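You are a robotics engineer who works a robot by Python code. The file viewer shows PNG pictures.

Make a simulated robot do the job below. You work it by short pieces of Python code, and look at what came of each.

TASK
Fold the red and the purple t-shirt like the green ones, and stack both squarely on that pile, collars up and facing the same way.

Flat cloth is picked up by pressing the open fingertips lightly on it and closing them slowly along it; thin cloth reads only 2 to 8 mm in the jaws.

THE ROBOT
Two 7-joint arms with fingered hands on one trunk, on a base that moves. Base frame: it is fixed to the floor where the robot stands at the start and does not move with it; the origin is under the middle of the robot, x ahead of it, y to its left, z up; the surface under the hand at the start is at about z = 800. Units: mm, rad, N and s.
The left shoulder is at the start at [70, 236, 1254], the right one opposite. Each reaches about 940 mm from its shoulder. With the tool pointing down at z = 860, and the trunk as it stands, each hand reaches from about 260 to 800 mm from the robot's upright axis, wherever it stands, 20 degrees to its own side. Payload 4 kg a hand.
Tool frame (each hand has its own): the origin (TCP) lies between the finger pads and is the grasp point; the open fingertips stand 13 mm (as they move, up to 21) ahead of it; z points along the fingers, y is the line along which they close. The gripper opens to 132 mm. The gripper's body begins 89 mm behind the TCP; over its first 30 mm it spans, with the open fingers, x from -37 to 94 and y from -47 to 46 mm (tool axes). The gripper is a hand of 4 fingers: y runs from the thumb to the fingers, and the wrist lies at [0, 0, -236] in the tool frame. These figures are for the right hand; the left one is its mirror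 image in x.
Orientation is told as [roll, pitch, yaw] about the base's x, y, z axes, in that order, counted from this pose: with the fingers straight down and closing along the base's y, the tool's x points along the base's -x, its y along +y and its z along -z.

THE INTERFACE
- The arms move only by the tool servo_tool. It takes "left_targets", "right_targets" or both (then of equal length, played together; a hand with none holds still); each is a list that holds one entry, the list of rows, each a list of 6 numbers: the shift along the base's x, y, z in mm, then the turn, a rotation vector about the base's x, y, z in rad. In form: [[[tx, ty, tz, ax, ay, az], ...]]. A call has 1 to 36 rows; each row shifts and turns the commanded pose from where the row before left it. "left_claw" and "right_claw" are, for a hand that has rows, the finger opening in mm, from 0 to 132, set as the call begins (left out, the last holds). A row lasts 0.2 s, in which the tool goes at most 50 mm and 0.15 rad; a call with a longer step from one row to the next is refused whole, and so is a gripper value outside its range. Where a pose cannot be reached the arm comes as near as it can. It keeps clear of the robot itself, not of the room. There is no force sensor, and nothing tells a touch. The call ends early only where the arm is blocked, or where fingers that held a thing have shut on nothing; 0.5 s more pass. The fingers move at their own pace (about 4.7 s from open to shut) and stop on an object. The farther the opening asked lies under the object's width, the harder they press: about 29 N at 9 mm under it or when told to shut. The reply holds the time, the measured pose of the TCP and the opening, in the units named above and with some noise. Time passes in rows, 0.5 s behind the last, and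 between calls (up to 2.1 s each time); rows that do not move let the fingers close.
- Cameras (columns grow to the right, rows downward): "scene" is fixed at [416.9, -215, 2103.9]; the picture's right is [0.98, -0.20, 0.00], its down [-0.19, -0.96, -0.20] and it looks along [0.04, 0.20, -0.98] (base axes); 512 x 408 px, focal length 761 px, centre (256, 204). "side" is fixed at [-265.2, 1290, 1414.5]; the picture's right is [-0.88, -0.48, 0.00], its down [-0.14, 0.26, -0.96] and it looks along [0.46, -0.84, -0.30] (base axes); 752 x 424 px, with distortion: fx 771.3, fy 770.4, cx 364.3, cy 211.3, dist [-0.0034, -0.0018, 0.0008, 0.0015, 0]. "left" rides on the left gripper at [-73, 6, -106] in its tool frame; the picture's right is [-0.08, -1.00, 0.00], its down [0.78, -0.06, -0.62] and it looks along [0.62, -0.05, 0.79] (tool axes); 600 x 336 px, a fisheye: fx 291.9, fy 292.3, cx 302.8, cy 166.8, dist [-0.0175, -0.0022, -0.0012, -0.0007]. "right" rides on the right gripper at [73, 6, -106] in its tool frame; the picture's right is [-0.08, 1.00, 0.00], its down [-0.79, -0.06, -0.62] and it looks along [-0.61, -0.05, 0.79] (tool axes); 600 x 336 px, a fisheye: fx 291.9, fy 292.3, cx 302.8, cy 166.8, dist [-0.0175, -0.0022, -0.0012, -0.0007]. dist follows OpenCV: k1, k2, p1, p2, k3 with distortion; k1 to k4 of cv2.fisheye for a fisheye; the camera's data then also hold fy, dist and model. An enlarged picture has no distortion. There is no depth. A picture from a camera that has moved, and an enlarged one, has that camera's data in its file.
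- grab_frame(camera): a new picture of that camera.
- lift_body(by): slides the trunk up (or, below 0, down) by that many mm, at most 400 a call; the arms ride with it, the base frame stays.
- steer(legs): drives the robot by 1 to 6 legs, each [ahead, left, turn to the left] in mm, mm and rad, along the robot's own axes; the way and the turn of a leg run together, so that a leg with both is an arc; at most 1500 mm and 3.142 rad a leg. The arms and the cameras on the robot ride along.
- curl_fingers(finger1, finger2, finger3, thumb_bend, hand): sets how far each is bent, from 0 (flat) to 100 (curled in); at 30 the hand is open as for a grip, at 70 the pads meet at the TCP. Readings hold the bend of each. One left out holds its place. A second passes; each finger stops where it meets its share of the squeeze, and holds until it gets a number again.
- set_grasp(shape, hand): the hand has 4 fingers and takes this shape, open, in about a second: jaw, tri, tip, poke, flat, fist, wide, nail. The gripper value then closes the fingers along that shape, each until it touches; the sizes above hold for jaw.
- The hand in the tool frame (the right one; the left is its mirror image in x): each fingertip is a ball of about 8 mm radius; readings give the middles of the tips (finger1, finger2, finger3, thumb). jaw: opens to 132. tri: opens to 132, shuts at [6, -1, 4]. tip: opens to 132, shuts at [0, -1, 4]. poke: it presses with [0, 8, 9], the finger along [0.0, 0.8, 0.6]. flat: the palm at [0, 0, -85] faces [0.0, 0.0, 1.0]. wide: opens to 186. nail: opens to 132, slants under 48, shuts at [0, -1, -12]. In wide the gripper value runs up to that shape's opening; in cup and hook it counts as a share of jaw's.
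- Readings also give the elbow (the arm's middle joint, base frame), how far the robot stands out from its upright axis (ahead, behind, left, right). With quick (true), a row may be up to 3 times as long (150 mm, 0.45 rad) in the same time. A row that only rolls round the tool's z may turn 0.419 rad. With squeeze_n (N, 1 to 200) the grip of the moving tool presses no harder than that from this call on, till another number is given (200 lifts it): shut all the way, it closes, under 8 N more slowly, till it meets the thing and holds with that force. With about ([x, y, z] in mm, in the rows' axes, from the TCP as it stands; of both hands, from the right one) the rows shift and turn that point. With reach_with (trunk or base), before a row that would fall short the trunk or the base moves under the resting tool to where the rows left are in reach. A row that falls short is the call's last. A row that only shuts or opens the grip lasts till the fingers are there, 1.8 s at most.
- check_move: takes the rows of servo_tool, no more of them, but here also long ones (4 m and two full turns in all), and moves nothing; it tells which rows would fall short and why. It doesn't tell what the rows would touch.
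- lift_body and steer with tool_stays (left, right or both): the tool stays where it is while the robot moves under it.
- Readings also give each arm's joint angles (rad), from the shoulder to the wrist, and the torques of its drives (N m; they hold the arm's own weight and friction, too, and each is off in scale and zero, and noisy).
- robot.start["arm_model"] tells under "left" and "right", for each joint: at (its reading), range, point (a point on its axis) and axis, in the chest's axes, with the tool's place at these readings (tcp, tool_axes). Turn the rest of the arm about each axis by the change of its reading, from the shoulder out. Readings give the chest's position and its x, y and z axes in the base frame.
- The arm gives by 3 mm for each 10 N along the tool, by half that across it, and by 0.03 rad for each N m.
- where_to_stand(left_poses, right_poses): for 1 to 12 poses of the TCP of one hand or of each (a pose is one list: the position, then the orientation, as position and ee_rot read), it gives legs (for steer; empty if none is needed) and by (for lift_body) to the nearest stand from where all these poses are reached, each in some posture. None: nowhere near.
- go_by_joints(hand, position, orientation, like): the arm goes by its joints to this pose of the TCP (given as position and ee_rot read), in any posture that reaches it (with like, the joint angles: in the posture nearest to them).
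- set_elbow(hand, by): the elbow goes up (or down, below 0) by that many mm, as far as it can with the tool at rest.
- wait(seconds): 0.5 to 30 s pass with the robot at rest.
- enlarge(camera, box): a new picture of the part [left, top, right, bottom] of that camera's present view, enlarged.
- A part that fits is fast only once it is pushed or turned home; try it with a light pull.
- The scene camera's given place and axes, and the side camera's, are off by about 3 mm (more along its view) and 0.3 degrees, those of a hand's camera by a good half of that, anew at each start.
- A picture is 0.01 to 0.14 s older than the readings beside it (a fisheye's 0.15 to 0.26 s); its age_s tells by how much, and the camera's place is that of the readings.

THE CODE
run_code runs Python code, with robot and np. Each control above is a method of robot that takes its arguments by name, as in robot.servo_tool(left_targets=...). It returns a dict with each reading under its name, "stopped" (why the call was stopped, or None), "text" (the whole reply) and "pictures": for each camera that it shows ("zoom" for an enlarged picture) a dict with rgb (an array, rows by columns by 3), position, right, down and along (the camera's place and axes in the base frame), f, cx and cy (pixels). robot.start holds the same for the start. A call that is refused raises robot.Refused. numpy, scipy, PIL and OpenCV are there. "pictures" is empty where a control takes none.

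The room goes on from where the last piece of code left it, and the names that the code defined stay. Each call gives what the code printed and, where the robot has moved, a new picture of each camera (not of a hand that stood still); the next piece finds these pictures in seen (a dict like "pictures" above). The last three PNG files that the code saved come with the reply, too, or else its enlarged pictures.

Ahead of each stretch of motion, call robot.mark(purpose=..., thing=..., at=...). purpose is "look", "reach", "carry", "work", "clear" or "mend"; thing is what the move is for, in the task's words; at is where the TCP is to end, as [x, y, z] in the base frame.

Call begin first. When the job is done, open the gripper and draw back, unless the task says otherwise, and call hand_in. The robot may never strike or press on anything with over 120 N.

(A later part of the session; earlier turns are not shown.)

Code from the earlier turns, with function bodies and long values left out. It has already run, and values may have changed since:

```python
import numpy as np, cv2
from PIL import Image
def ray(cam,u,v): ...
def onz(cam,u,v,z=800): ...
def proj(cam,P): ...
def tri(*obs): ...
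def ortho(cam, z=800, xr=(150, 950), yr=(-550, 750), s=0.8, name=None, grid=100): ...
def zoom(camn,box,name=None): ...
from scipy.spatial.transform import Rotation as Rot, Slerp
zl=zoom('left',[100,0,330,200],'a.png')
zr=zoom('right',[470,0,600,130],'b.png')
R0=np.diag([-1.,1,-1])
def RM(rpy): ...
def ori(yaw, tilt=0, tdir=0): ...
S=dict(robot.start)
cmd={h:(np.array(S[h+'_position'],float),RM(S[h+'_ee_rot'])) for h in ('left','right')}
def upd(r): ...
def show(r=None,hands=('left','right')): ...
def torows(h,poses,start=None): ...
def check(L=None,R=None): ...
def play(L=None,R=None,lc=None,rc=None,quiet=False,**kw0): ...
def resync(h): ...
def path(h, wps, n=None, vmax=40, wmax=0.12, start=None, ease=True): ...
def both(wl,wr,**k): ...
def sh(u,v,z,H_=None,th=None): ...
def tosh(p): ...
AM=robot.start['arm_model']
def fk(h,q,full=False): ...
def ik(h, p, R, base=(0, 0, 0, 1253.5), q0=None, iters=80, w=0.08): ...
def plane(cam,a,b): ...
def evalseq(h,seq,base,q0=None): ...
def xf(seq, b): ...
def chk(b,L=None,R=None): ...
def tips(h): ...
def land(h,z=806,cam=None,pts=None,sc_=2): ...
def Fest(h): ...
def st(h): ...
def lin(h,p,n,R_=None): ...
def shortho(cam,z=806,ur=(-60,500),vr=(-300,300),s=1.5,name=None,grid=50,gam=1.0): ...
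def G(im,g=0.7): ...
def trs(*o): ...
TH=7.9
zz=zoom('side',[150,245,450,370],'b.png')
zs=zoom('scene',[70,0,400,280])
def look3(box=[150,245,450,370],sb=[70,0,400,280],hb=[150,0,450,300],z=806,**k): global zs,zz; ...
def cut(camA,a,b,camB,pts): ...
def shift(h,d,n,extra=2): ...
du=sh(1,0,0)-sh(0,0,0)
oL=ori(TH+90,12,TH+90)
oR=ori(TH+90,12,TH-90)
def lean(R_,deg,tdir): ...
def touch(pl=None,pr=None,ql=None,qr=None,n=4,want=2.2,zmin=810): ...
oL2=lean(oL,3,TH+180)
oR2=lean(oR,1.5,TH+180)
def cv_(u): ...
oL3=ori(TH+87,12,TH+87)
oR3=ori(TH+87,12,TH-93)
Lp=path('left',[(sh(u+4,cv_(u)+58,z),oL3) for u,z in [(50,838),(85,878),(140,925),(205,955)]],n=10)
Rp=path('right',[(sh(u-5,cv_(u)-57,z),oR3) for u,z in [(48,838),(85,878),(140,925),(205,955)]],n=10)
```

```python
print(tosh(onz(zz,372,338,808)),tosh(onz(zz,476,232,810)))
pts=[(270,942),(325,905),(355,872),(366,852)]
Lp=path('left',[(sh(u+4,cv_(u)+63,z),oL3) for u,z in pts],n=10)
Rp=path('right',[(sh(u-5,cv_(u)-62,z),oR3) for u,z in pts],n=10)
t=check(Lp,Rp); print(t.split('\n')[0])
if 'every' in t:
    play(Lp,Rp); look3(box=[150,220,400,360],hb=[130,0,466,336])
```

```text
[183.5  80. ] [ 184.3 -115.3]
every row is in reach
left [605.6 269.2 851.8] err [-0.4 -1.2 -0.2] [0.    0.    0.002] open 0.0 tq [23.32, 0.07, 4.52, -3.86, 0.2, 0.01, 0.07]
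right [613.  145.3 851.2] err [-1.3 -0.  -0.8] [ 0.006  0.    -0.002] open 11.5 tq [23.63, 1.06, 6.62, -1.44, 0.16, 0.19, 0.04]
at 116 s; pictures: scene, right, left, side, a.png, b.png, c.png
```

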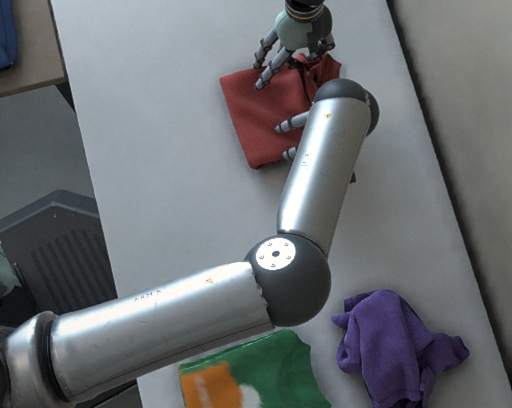

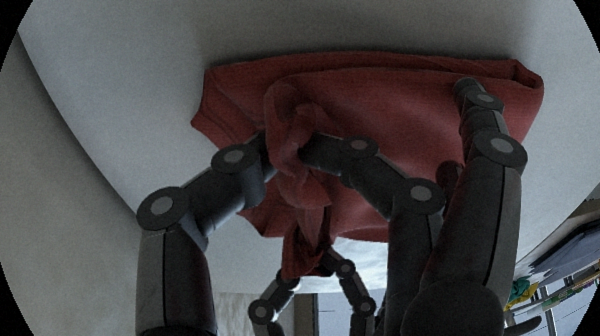

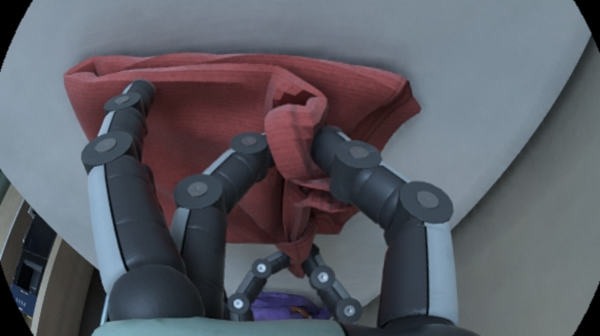

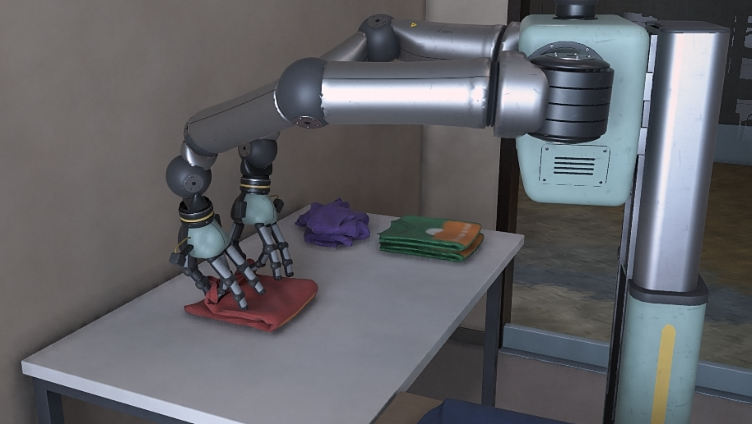

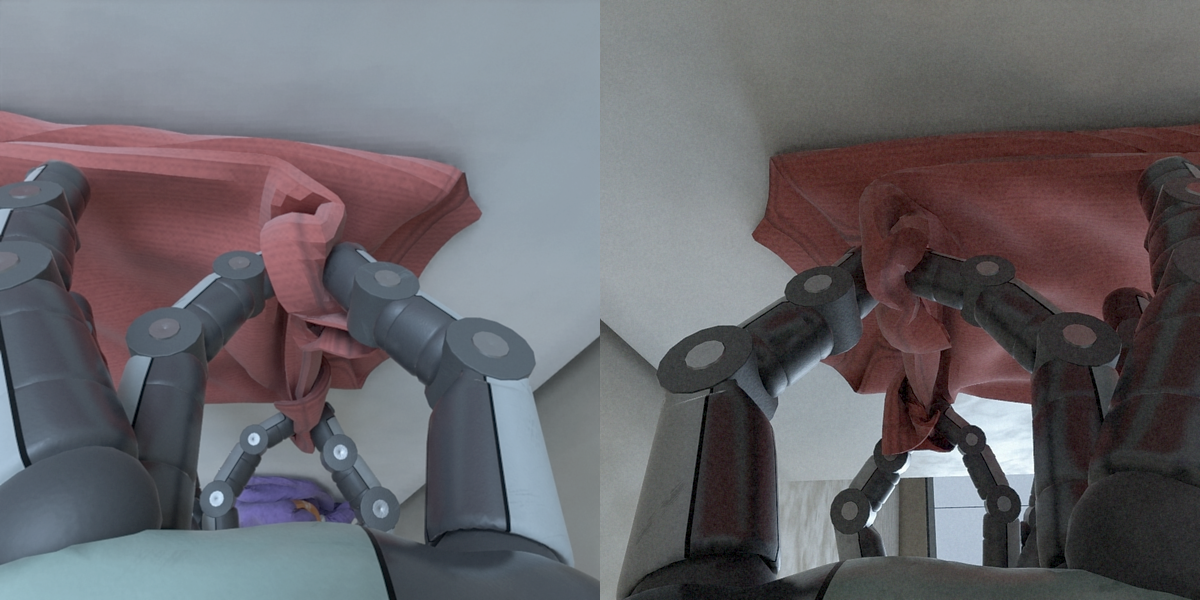

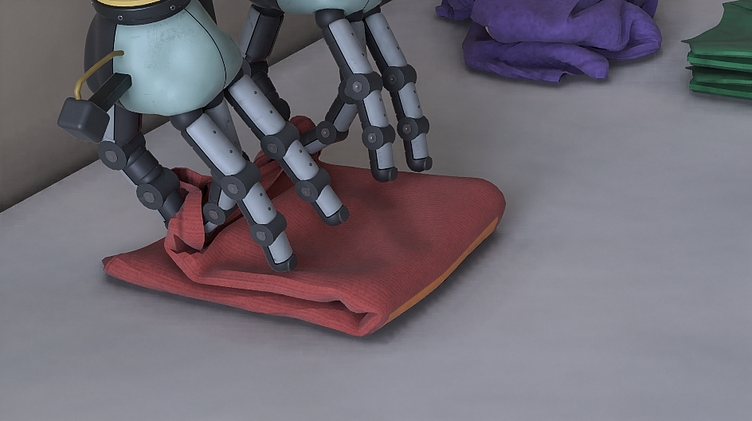

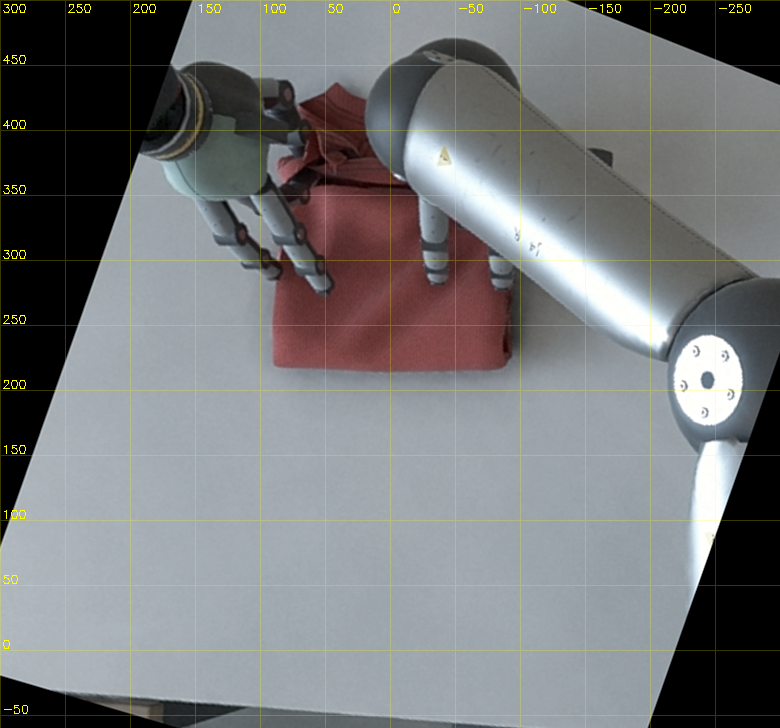

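```python
seq=[(364,852),(360,851),(357,849),(355,846),(356,844),(366,843),(378,843),(390,842),(402,842),(414,842),(426,842),(436,843),(440,855),(436,878)]
Lp=[(sh(u+4,cv_(u)+61,z),oL3) for u,z in seq]; Rp=[(sh(u-3,cv_(u)-60,z),oR3) for u,z in seq]
t=check(Lp,Rp); print(t.split('\n')[0])
if 'every' in t:
    robot.mark(purpose='clear',thing='red t-shirt, hem',at=[float(x) for x in Lp[-1][0]])
    play(Lp,Rp,lc=26,rc=30); look3(box=[150,220,400,360],hb=[130,0,466,336])
```

```text
left hand would fall short: row 10, 11, 12 (row 10: joint 3 at its end (1 is at the shoulder); short by 11.0 mm and 0.0 rad; another posture of the arm reaches the last pose; with reach_with the robot looks for a place from which the rows are in reach)
at 116 s; pictures: scene, side
```

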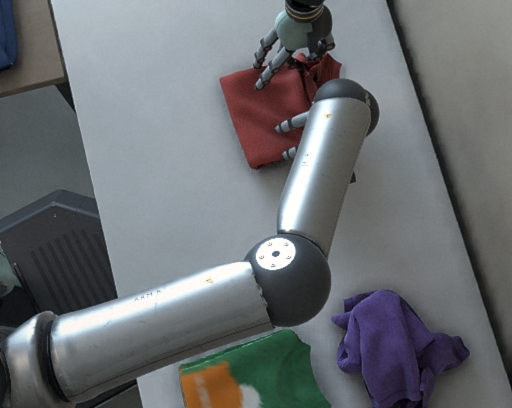

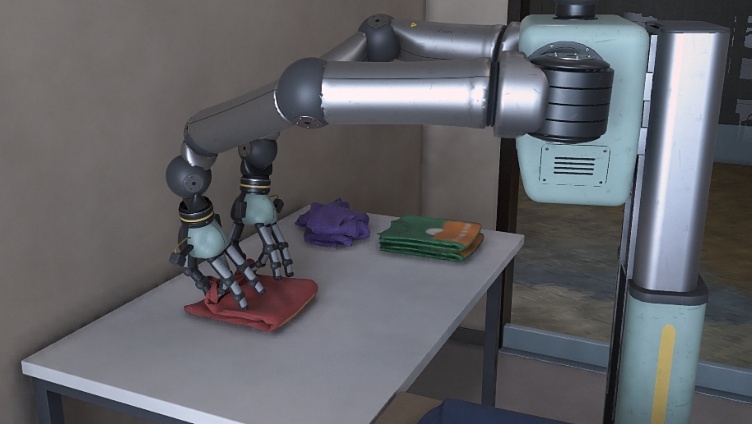

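```python
for k in (4,6,8):
    ln=[0,0,0,0,0,1,2,3.5,k*0.7,k*0.85,k,k,k,k]
    Lp=[(sh(u+1,cv_(u)+61,z+l*0.3),lean(oL3,l,TH+180)) for (u,z),l in zip(seq,ln)]; Rp=[(sh(u-3,cv_(u)-60,z),lean(oR3,l*0.4,TH+180)) for (u,z),l in zip(seq,ln)]
    t=check(Lp,Rp); print(k,t.split('\n')[0][:200])
    if 'every' in t: break
if 'every' in t:
    robot.mark(purpose='clear',thing='red t-shirt, hem',at=[float(x) for x in Lp[-1][0]])
    play(Lp,Rp,lc=26,rc=30); look3(box=[150,220,400,360],hb=[130,0,466,336])
```

```text
4 left hand would fall short: row 12 (row 12: joint 3 at its end (1 is at the shoulder); short by 10.0 mm and 0.0 rad; another posture of the arm reaches the last pose; with reach_with the robot looks f
6 every row is in reach
left [672.9 272.1 880.7] err [-0.4 -1.3  0.9] [ 0.     0.006 -0.002] open 27.0 tq [23.67, 0.26, 1.75, -6.93, 0.3, 0.09, 0.1]
right [684.2 153.6 878.2] err [-1.7  0.6  0.2] [-0.001  0.005  0.001] open 30.5 tq [25.22, 0.32, 4.73, -3.58, 0.31, 0.25, 0.05]
at 120 s; pictures: scene, right, left, side, a.png, b.png, c.png
```

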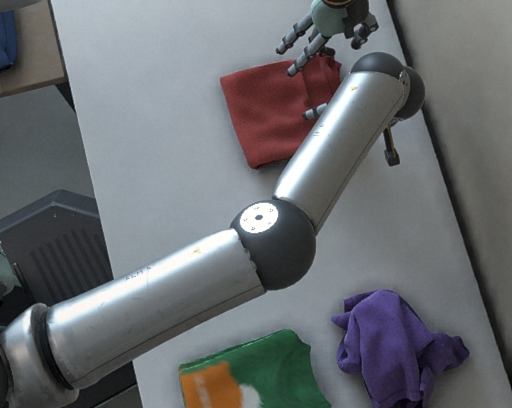

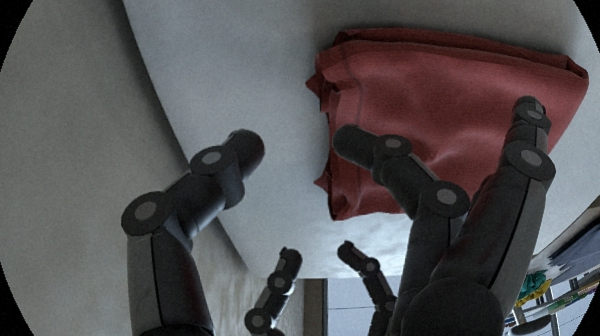

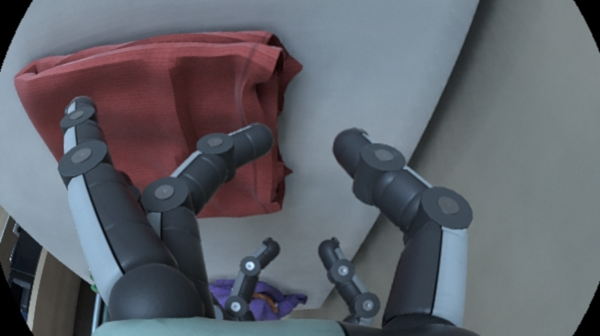

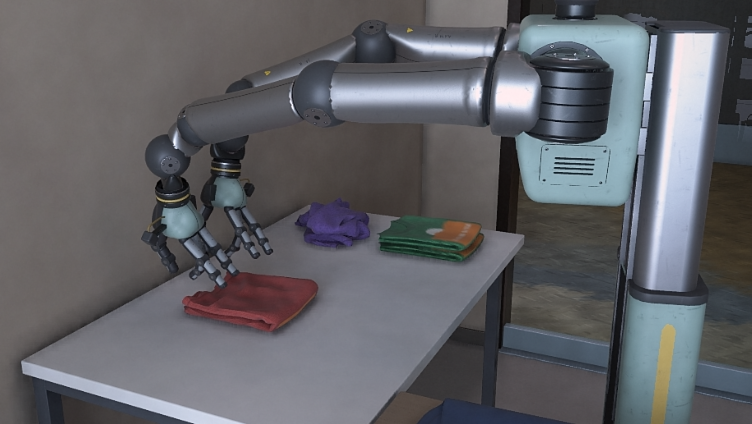

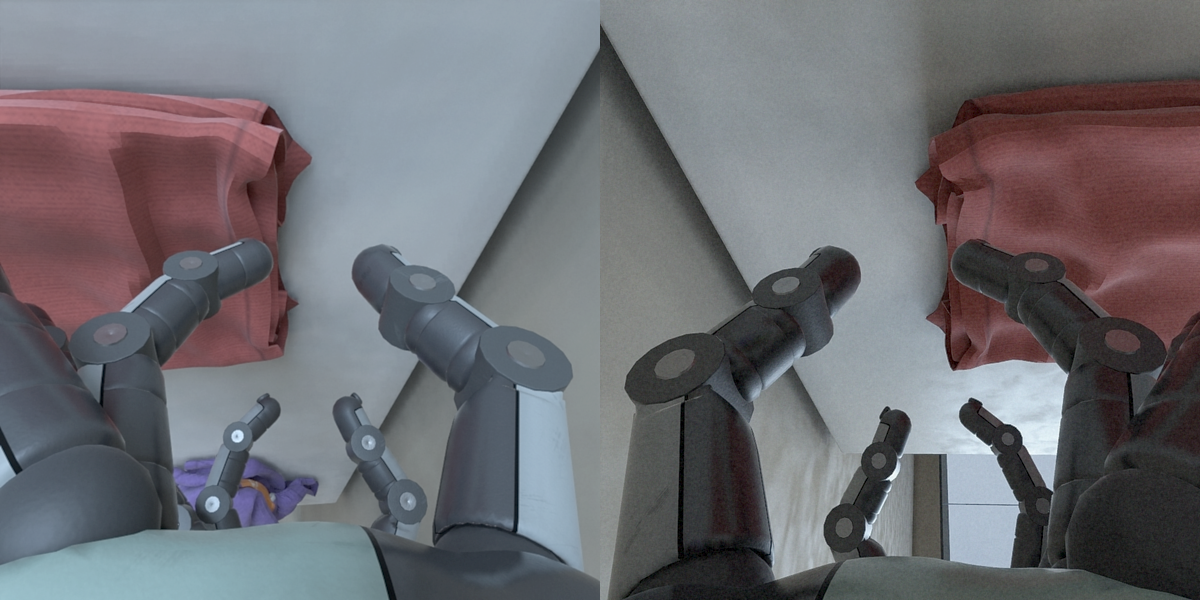

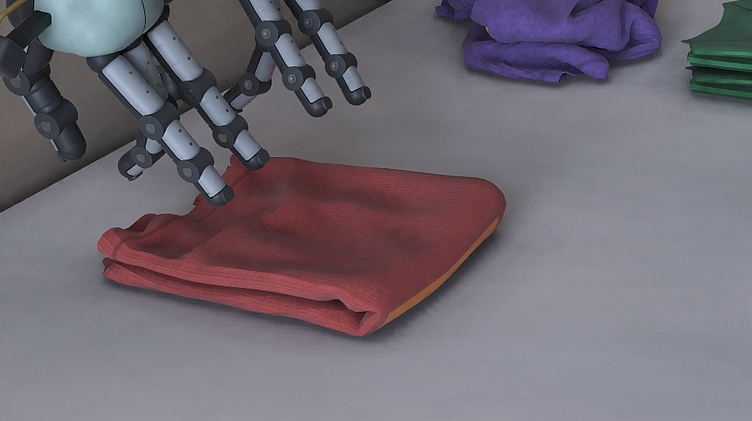

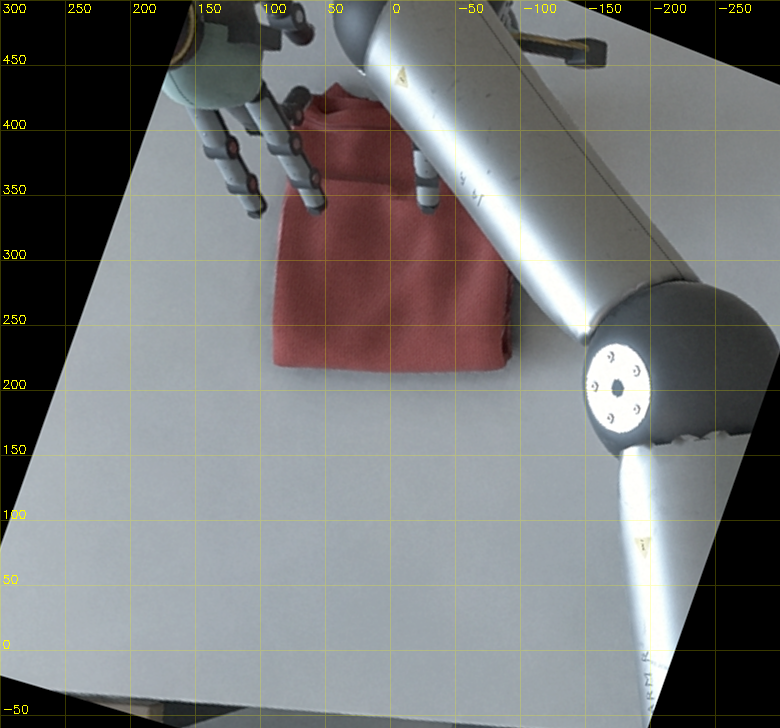

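```python
def cur(): 
    b=S['robot x, y, heading']; return (b[0],b[1],b[2],S['chest position'][2])
cl_=tri((zs,*proj(zs,sh(218,90,806))),(zz,385,310))[0]; print('fold corner L',cl_,tosh(cl_))
cr_=tri((zs,*proj(zs,sh(215,-88,806))),(zz,500,188))[0]; print('fold corner R',cr_,tosh(cr_))
for b in [cur(),(-18,22,0,1253),(-18,22,-0.3,1253)]:
    for h,p in (('right',sh(235,62,820)),('left',sh(232,-66,820))):
        for yaw in (-85,-65,-45):
            q,e,m,_=ik(h,p,ori(yaw,13,185),b,S[h+'_joint angles'] if h=='right' else None,iters=120)
            q2=np.array(AM[h]['at']); q2[6]=2.5 if h=='right' else -2.5
            q,e,m,_=ik(h,p,ori(yaw,13,185),b,q2,iters=120)
            print(round(b[2],2),h,yaw,round(e,1),q.round(2))
```

```text
fold corner L [451.5 281.1 828.5] [218.4  82.5]
fold corner R [475.9 107.4 836.6] [218.7 -92.9]
0.31 right -85 14.4 [ 1.26 -0.09 -1.53  1.17 -1.45 -0.53  2.98]
0.31 right -65 0.0 [ 1.37 -0.1  -1.71  1.21 -1.38 -0.37  2.75]
0.31 right -45 0.0 [ 1.42 -0.12 -1.8   1.23 -1.33 -0.29  2.44]
0.31 left -85 20.7 [ 1.97 -0.28 -2.55  1.67 -0.46  0.07 -2.98]
0.31 left -65 0.0 [ 1.75 -0.05 -2.24  1.62 -0.86 -0.08 -2.92]
0.31 left -45 0.0 [ 1.65  0.02 -2.1   1.6  -0.99 -0.15 -2.66]
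0 right -85 101.1 [ 1.01 -0.38 -1.11  0.72 -1.42 -1.05  2.42]
0 right -65 98.6 [ 1.13 -0.38 -1.33  0.72 -1.41 -0.78  2.21]
0 right -45 99.3 [ 1.18 -0.38 -1.44  0.73 -1.39 -0.66  1.92]
0 left -85 5.4 [ 1.94  0.14 -2.55  1.92 -0.63 -0.14 -2.98]
0 left -65 0.0 [ 1.68  0.4  -2.15  1.88 -1.02 -0.28 -2.84]
0 left -45 0.0 [ 1.61  0.44 -2.05  1.87 -1.1  -0.32 -2.53]
-0.3 right -85 259.9 [ 0.56 -0.38 -0.97  0.91 -0.58 -1.59  1.31]
-0.3 right -65 288.3 [ 0.65 -0.38 -0.92  0.81 -0.99 -1.54  1.36]
-0.3 right -45 311.0 [ 0.77 -0.38 -0.96  0.71 -1.26 -1.42  1.32]
-0.3 left -85 5.8 [ 1.84  0.71 -2.41  2.13 -0.92 -0.38 -2.98]
-0.3 left -65 0.0 [ 1.56  0.87 -2.02  2.11 -1.18 -0.46 -2.77]
-0.3 left -45 0.0 [ 1.52  0.88 -1.97  2.11 -1.21 -0.47 -2.43]
at 120 s; pictures: none, as the robot has not moved
```

```python
oq=ori(-70,13,200)
Lp,Rp=both([(np.array([610,370,930.]),ori(70,8,120)),(np.array([500,500,960.]),ori(30,5,90))],
           [(np.array([610,150,905.]),ori(45,10,250)),(np.array([520,200,900.]),ori(-20,12,215)),(sh(233,58,862),oq)],vmax=32,wmax=0.135)
t=check(Lp,Rp+[(sh(233,58,819),oq)][:0]); print(len(Lp),t.split('\n')[0])
if 'every' in t:
    robot.mark(purpose='reach',thing='folded red t-shirt, corner of the fold',at=[float(x) for x in sh(233,58,819)])
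    play(Lp,Rp,lc=30,rc=30); look3(box=[150,220,400,360],hb=[130,0,466,336])
```

```text
24 every row is in reach
left [496.7 500.4 960.8] err [-3.3  0.4  0.8] [ 0.005 -0.004 -0.   ] open 29.3 tq [20.03, -2.41, 6.21, -3.7, 0.04, -0.02, 0.14]
right [467.5 259.1 862.3] err [-1.8  0.3  0.3] [-0.002 -0.004  0.001] open 30.5 tq [20.93, -0.73, 7.87, 0.59, 0.12, -0.17, 0.08]
at 126 s; pictures: scene, right, left, side, a.png, b.png, c.png
```

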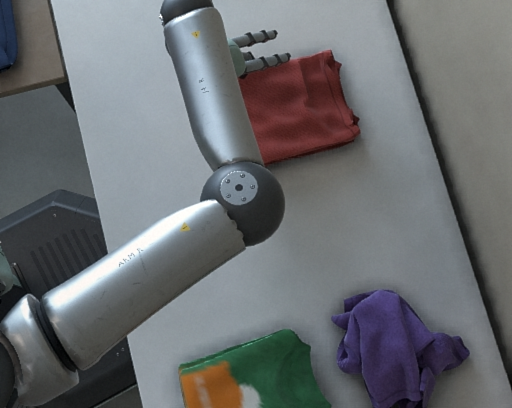

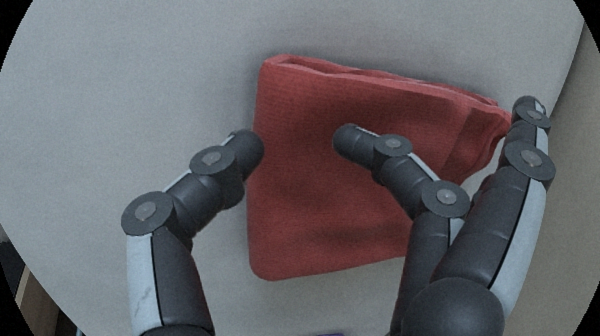

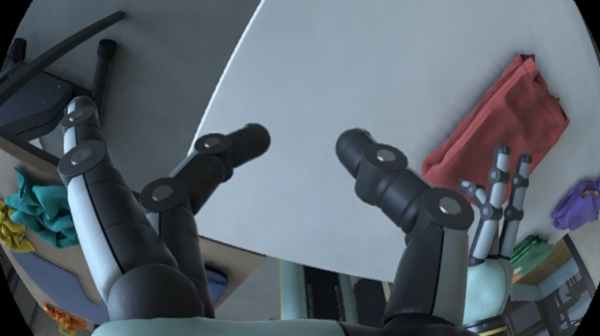

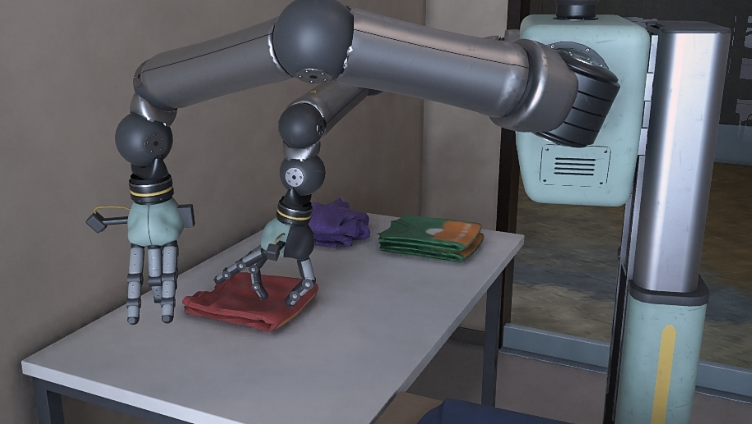

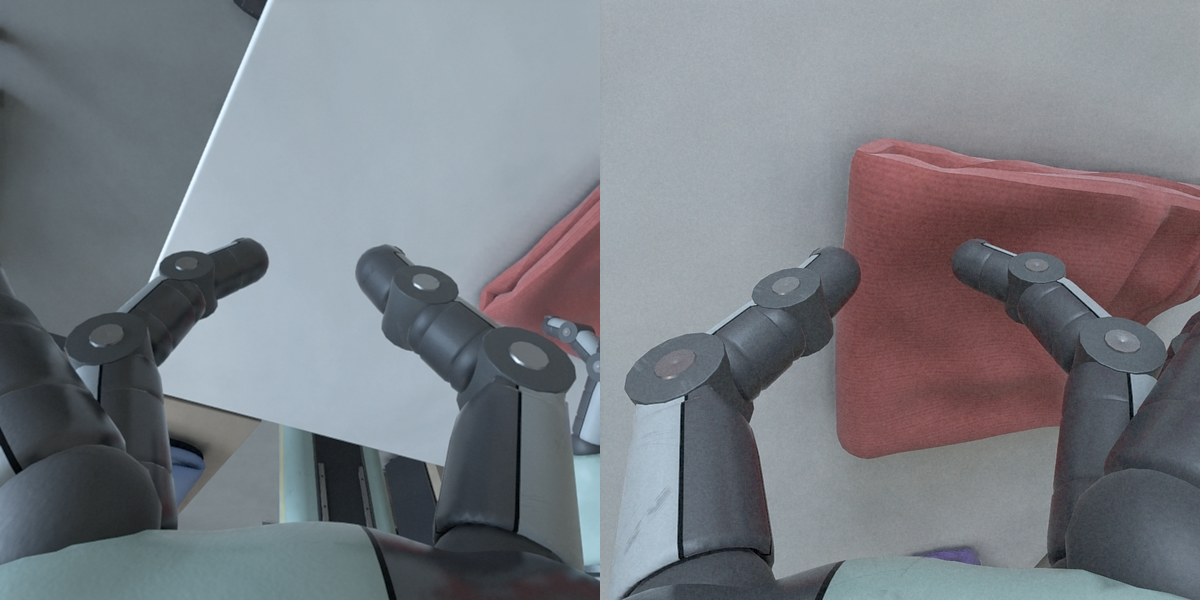

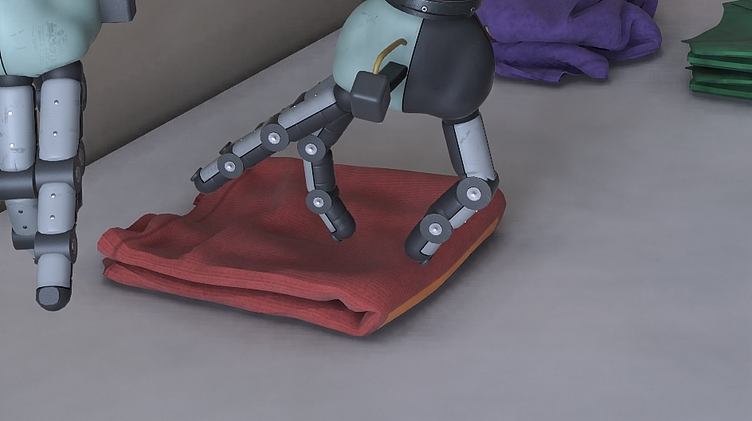

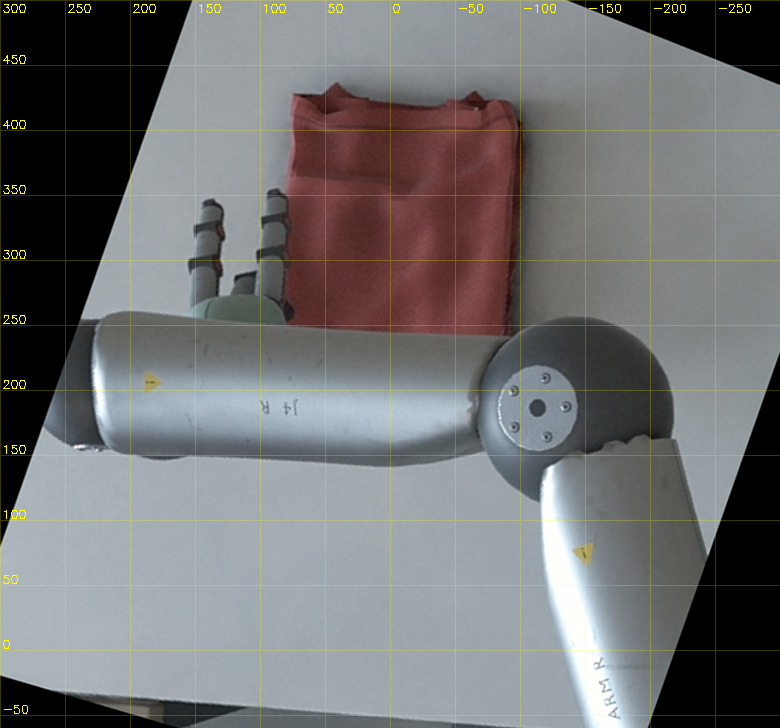

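```python
Image.fromarray(G(land('right',818))).save('a.png'); print([np.r_[tosh(t),t[2].round()] for t in tips('right')])
```

```text
[array([320.8, 100.9, 898. ]), array([254. ,  63.6, 863. ]), array([328.9,  55.8, 895. ]), array([207.7,  53.4, 853. ])]
at 126 s; pictures: a.png
```

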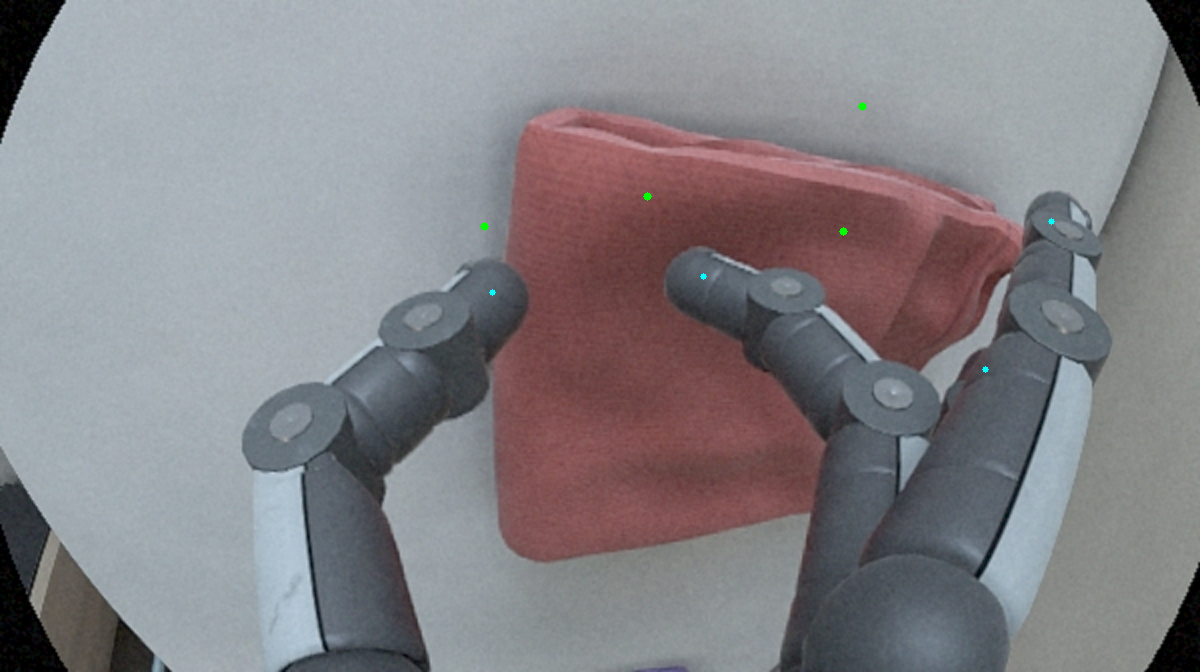

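```python
touch(None,sh(231,60,819),n=5,want=1.5,zmin=815)
ty=(cmd['right'][1].as_matrix()@R0)[:,1]
play(None,shift('right',np.r_[ty[:2]*11,1.0],5,3),rc=0); print(S['right_fingertips'])
look3(box=[150,220,400,360],hb=[170,10,430,270])
```

```text
right z 819.0 give 3.1
right [475.4 265.1 821.7] err [-1.7  0.9  1.7] [-0.    -0.005 -0.   ] open 3.1 tq [19.39, 0.33, 6.47, 1.12, 0.01, -0.17, 0.08]
[[22.9, 92.9, -4.9], [-0.3, 9.4, 5.0], [-22.8, 94.7, -4.7], [0.8, -10.7, 3.6]]
at 131 s; pictures: scene, right, side, a.png, b.png, c.png
```

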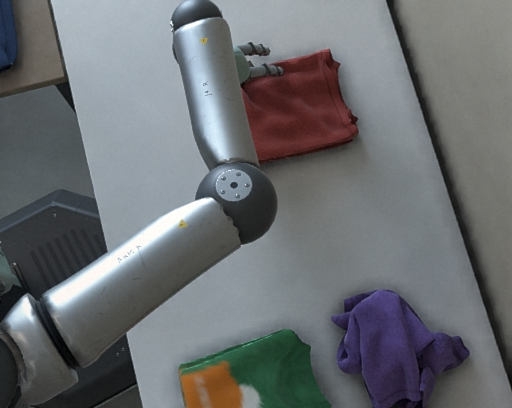

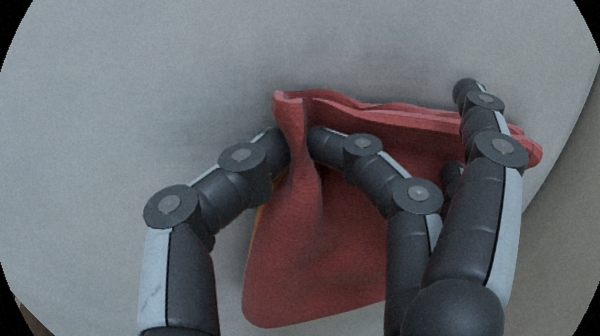

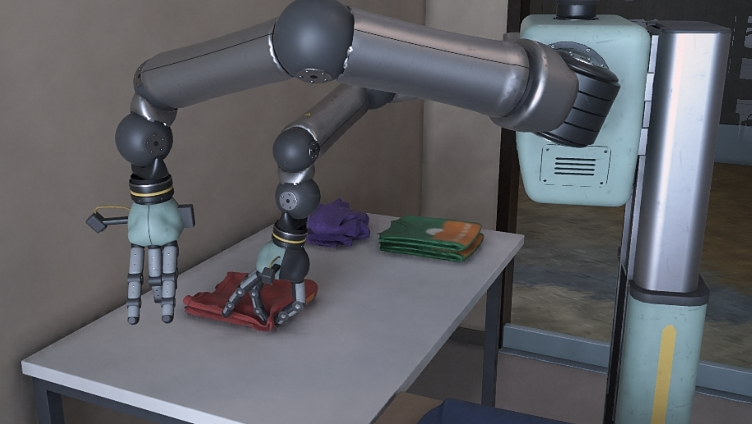

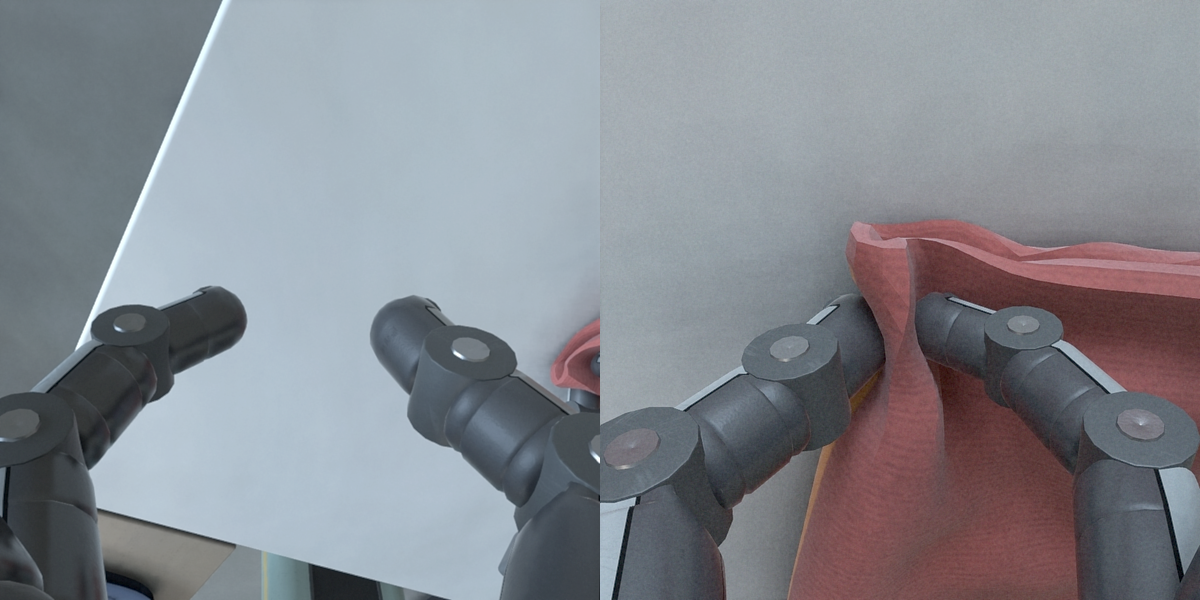

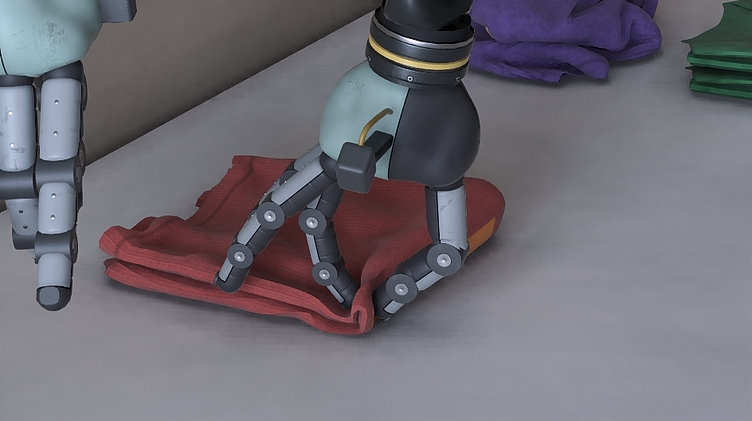

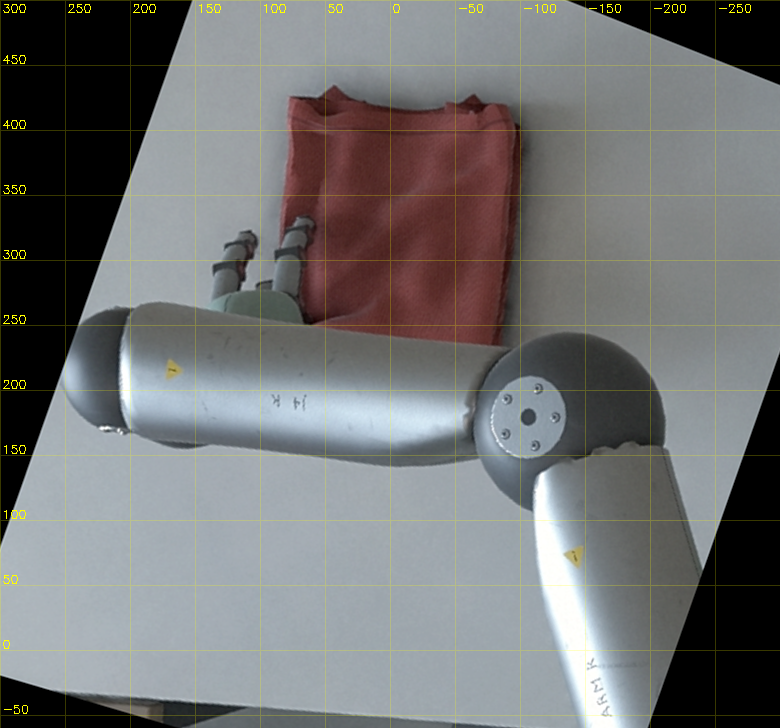

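```python
print(S['time_s'],S['right_position'],S['right_opening'],cmd['right'][0])
def trailer(pts,d0,phi0,c=74):
    phi=np.radians(phi0); d=np.array(d0,float); out=[]
    for a,b in zip(pts,pts[1:]):
        for k in range(10):
            v=(np.array(b[:2])-np.array(a[:2]))/10
            w=(d[0]*v[1]-d[1]*v[0])/(d@d+c*c); phi+=w
            d=np.array([[np.cos(w),-np.sin(w)],[np.sin(w),np.cos(w)]])@d
        out.append((np.degrees(phi),np.array(b[:2])-d))
    return out
p0=cmd['right'][0]
wp=[(455,264,834),(390,240,836),(345,170,836),(337,90,836),(358,15,836),(392,-45,834)]
Rp=path('right',[(np.array(p,float),cmd['right'][1]) for p in wp],n=22)
tr=trailer([p0]+[p for p,_ in Rp],p0[:2]-sh(320,-8,0)[:2],5)
for (p,_),(ph,c) in list(zip(Rp,tr))[::3]+[(Rp[-1],tr[-1])]: print(p.round(),round(ph),c.round())
Rp=[(p,ori(-70+(ph-5)*0.92,13,200+(ph-5)*0.92)) for (p,_),(ph,c) in zip(Rp,tr)]
rows=np.array(torows('right',Rp)); print(np.linalg.norm(rows[:,:3],axis=1).max(),np.linalg.norm(rows[:,3:],axis=1).max())
print(check(None,Rp).split('\n')[0])
```

```text
129.2 [475.4, 265.1, 821.7] 3.1 [477.13559124 264.18051594 820.        ]
[471. 264. 825.] 6 [560. 207.]
[419. 256. 836.] 18 [518. 217.]
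[371. 222. 836.] 34 [476. 213.]
[344. 166. 836.] 54 [446. 193.]
[337. 106. 836.] 73 [425. 164.]
[346.  47. 836.] 91 [411. 129.]
[369.  -9. 836.] 108 [407.  89.]
[392. -45. 834.] 120 [409.  59.]
[392. -45. 834.] 120 [409.  59.]
21.678917661750383 0.10778851059306281
every row is in reach
at 133 s; pictures: scene, side
```

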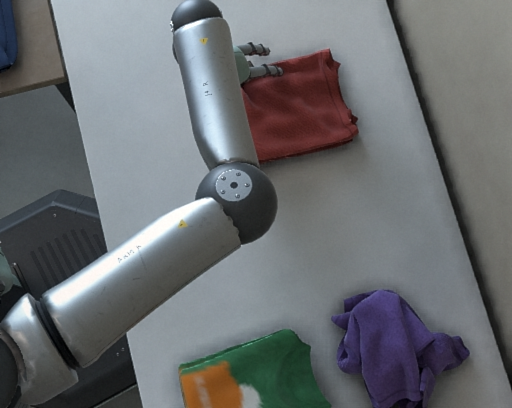

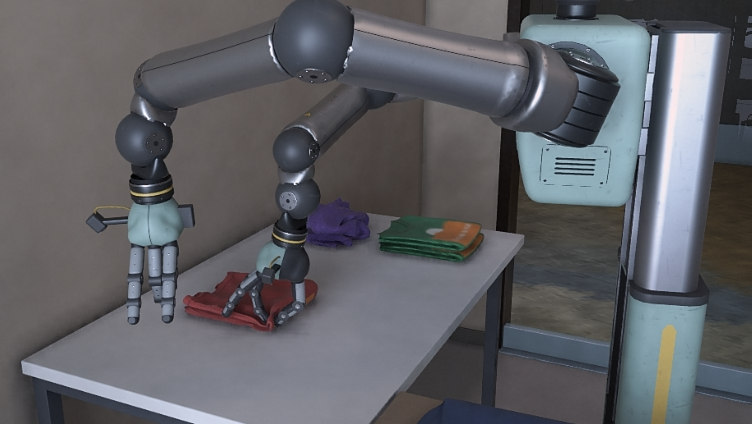

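```python
robot.mark(purpose='carry',thing='folded red t-shirt, swing it round on the table',at=[392.,-45.,834.])
Rdrag=Rp
play(None,Rdrag[:12])
def look(box=[150,200,480,370],sb=[70,0,400,280],hb=[130,0,466,336],z=820,xr=(180,800),yr=(-380,480),s=1.1):
    global zz,zs,zl,zr
    zr=zoom('right',hb);zl=zoom('left',hb)
    Image.fromarray(G(np.hstack([zl['rgb'],zr['rgb']]))).save('a.png')
    zz=zoom('side',box,'b.png')
    zs=zoom('scene',sb); im=ortho(zs,z=z,xr=xr,yr=yr,s=s,grid=50); Image.fromarray(G(im,0.8)).save('c.png')
look(sb=[60,0,512,408])
```

```text
right [337.6 126.2 836.7] err [-1.3 -0.2  0.7] [ 0.002 -0.     0.002] open 2.8 tq [16.72, 0.12, 7.99, 2.3, 0.28, 0.1, 0.14]
at 138 s; pictures: scene, right, side, a.png, b.png, c.png
```

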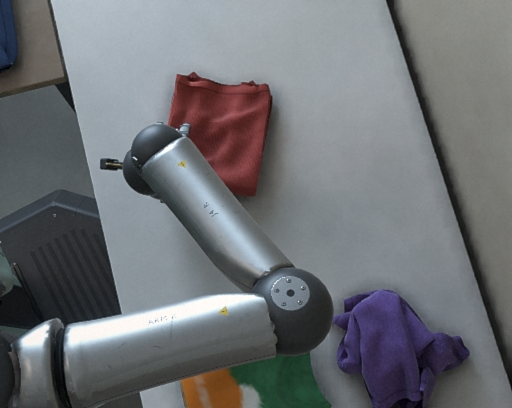

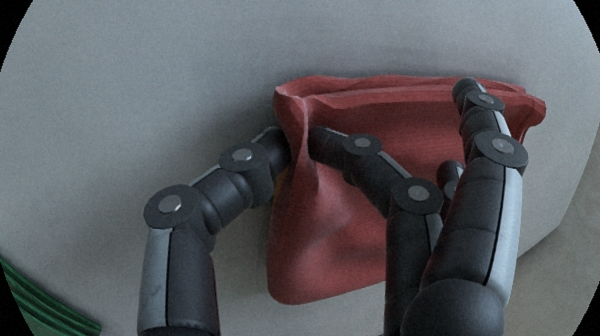

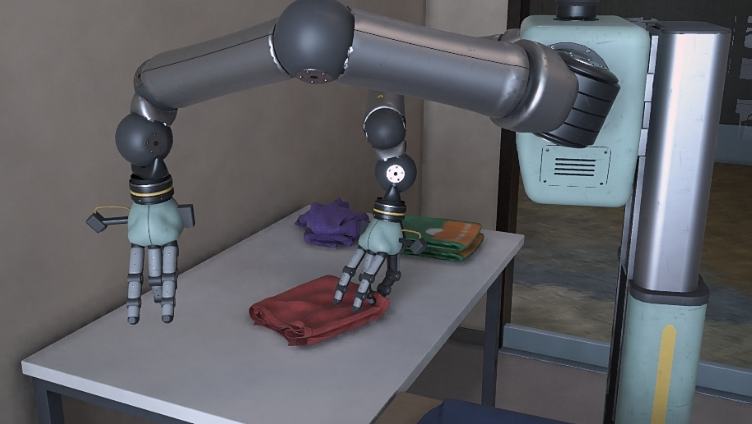

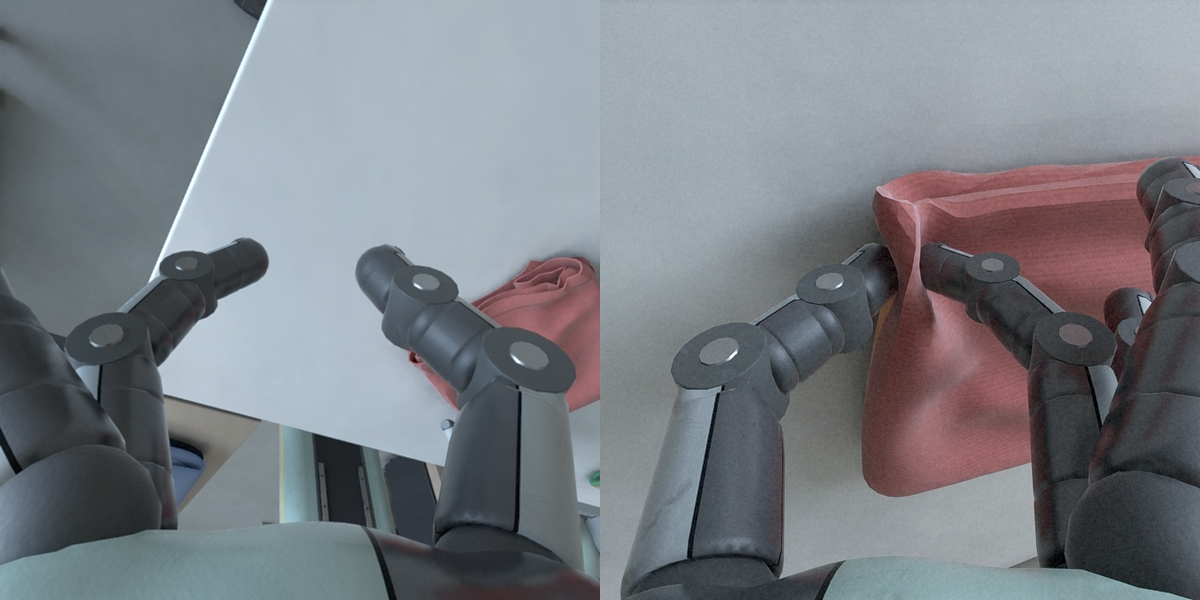

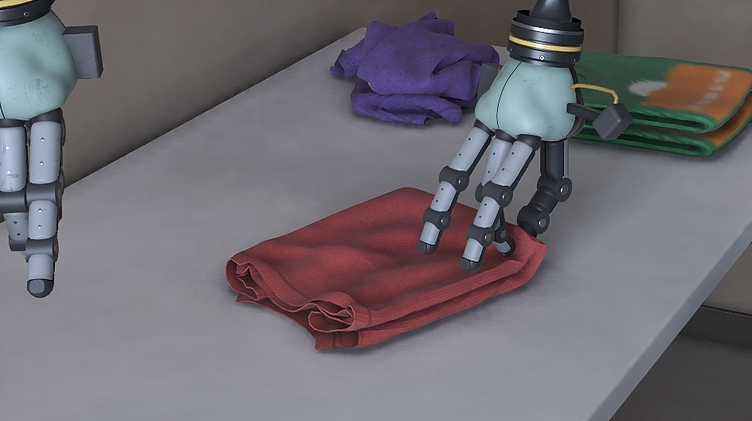

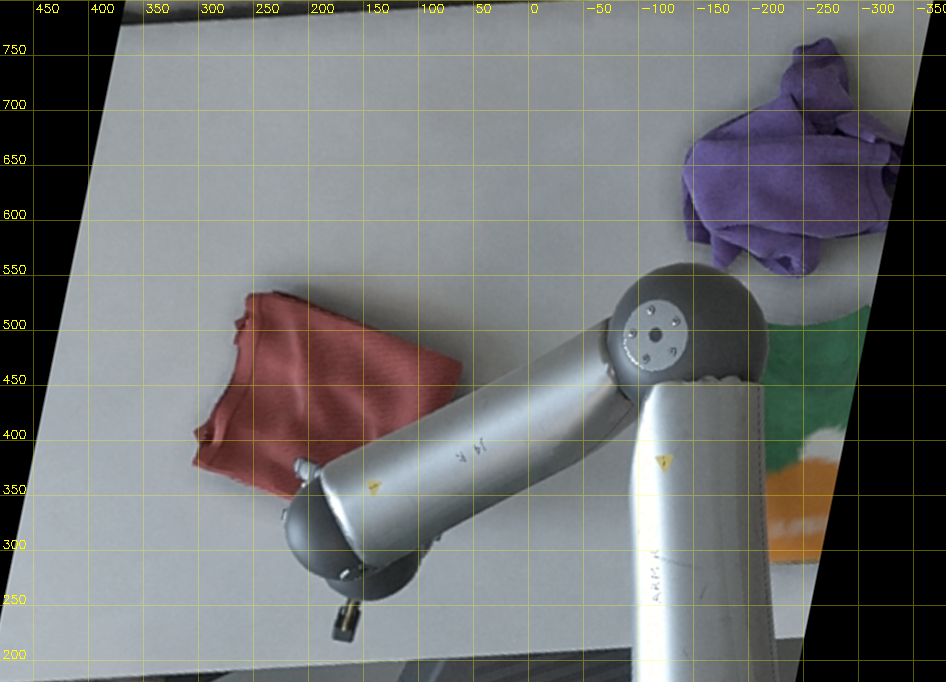

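```python
print(S['time_s'],S['right_position'],cmd['right'][0].round(1),S['left_position'])
Rp=[(p,lean(R_,min(14,2*(i+1)),205)) for i,(p,R_) in enumerate(Rdrag[12:])]
Lp=path('left',[(np.array([530,300,940.]),ori(30,2,90)),(np.array([520,70,890.]),ori(30,9,300))],n=15)
t=check(Lp,Rp+[Rp[-1]]*5); print(t.split('\n')[0])
rows=np.array(torows('left',Lp)); print(np.linalg.norm(rows[:,:3],axis=1).max())
if 'every' in t:
    play(Lp,Rp); look(box=[230,190,520,350],sb=[60,0,512,408])
```

```text
136.0 [337.6, 126.2, 836.7] [338.9 126.4 836. ] [496.6, 500.4, 960.9]
every row is in reach
33.60000653996548
left [515.8  69.6 890.8] err [-4.2 -0.4  0.8] [ 0.002 -0.007 -0.004] open 29.3 tq [18.69, -0.6, 4.49, -2.6, -0.29, -0.02, 0.06]
right [390.3 -44.2 834.5] err [-1.7  0.8  0.5] [ 0.004  0.002 -0.004] open 2.8 tq [11.55, 0.24, 5.67, 3.51, 0.45, 0.06, 0.08]
at 145 s; pictures: scene, right, left, side, a.png, b.png, c.png
```

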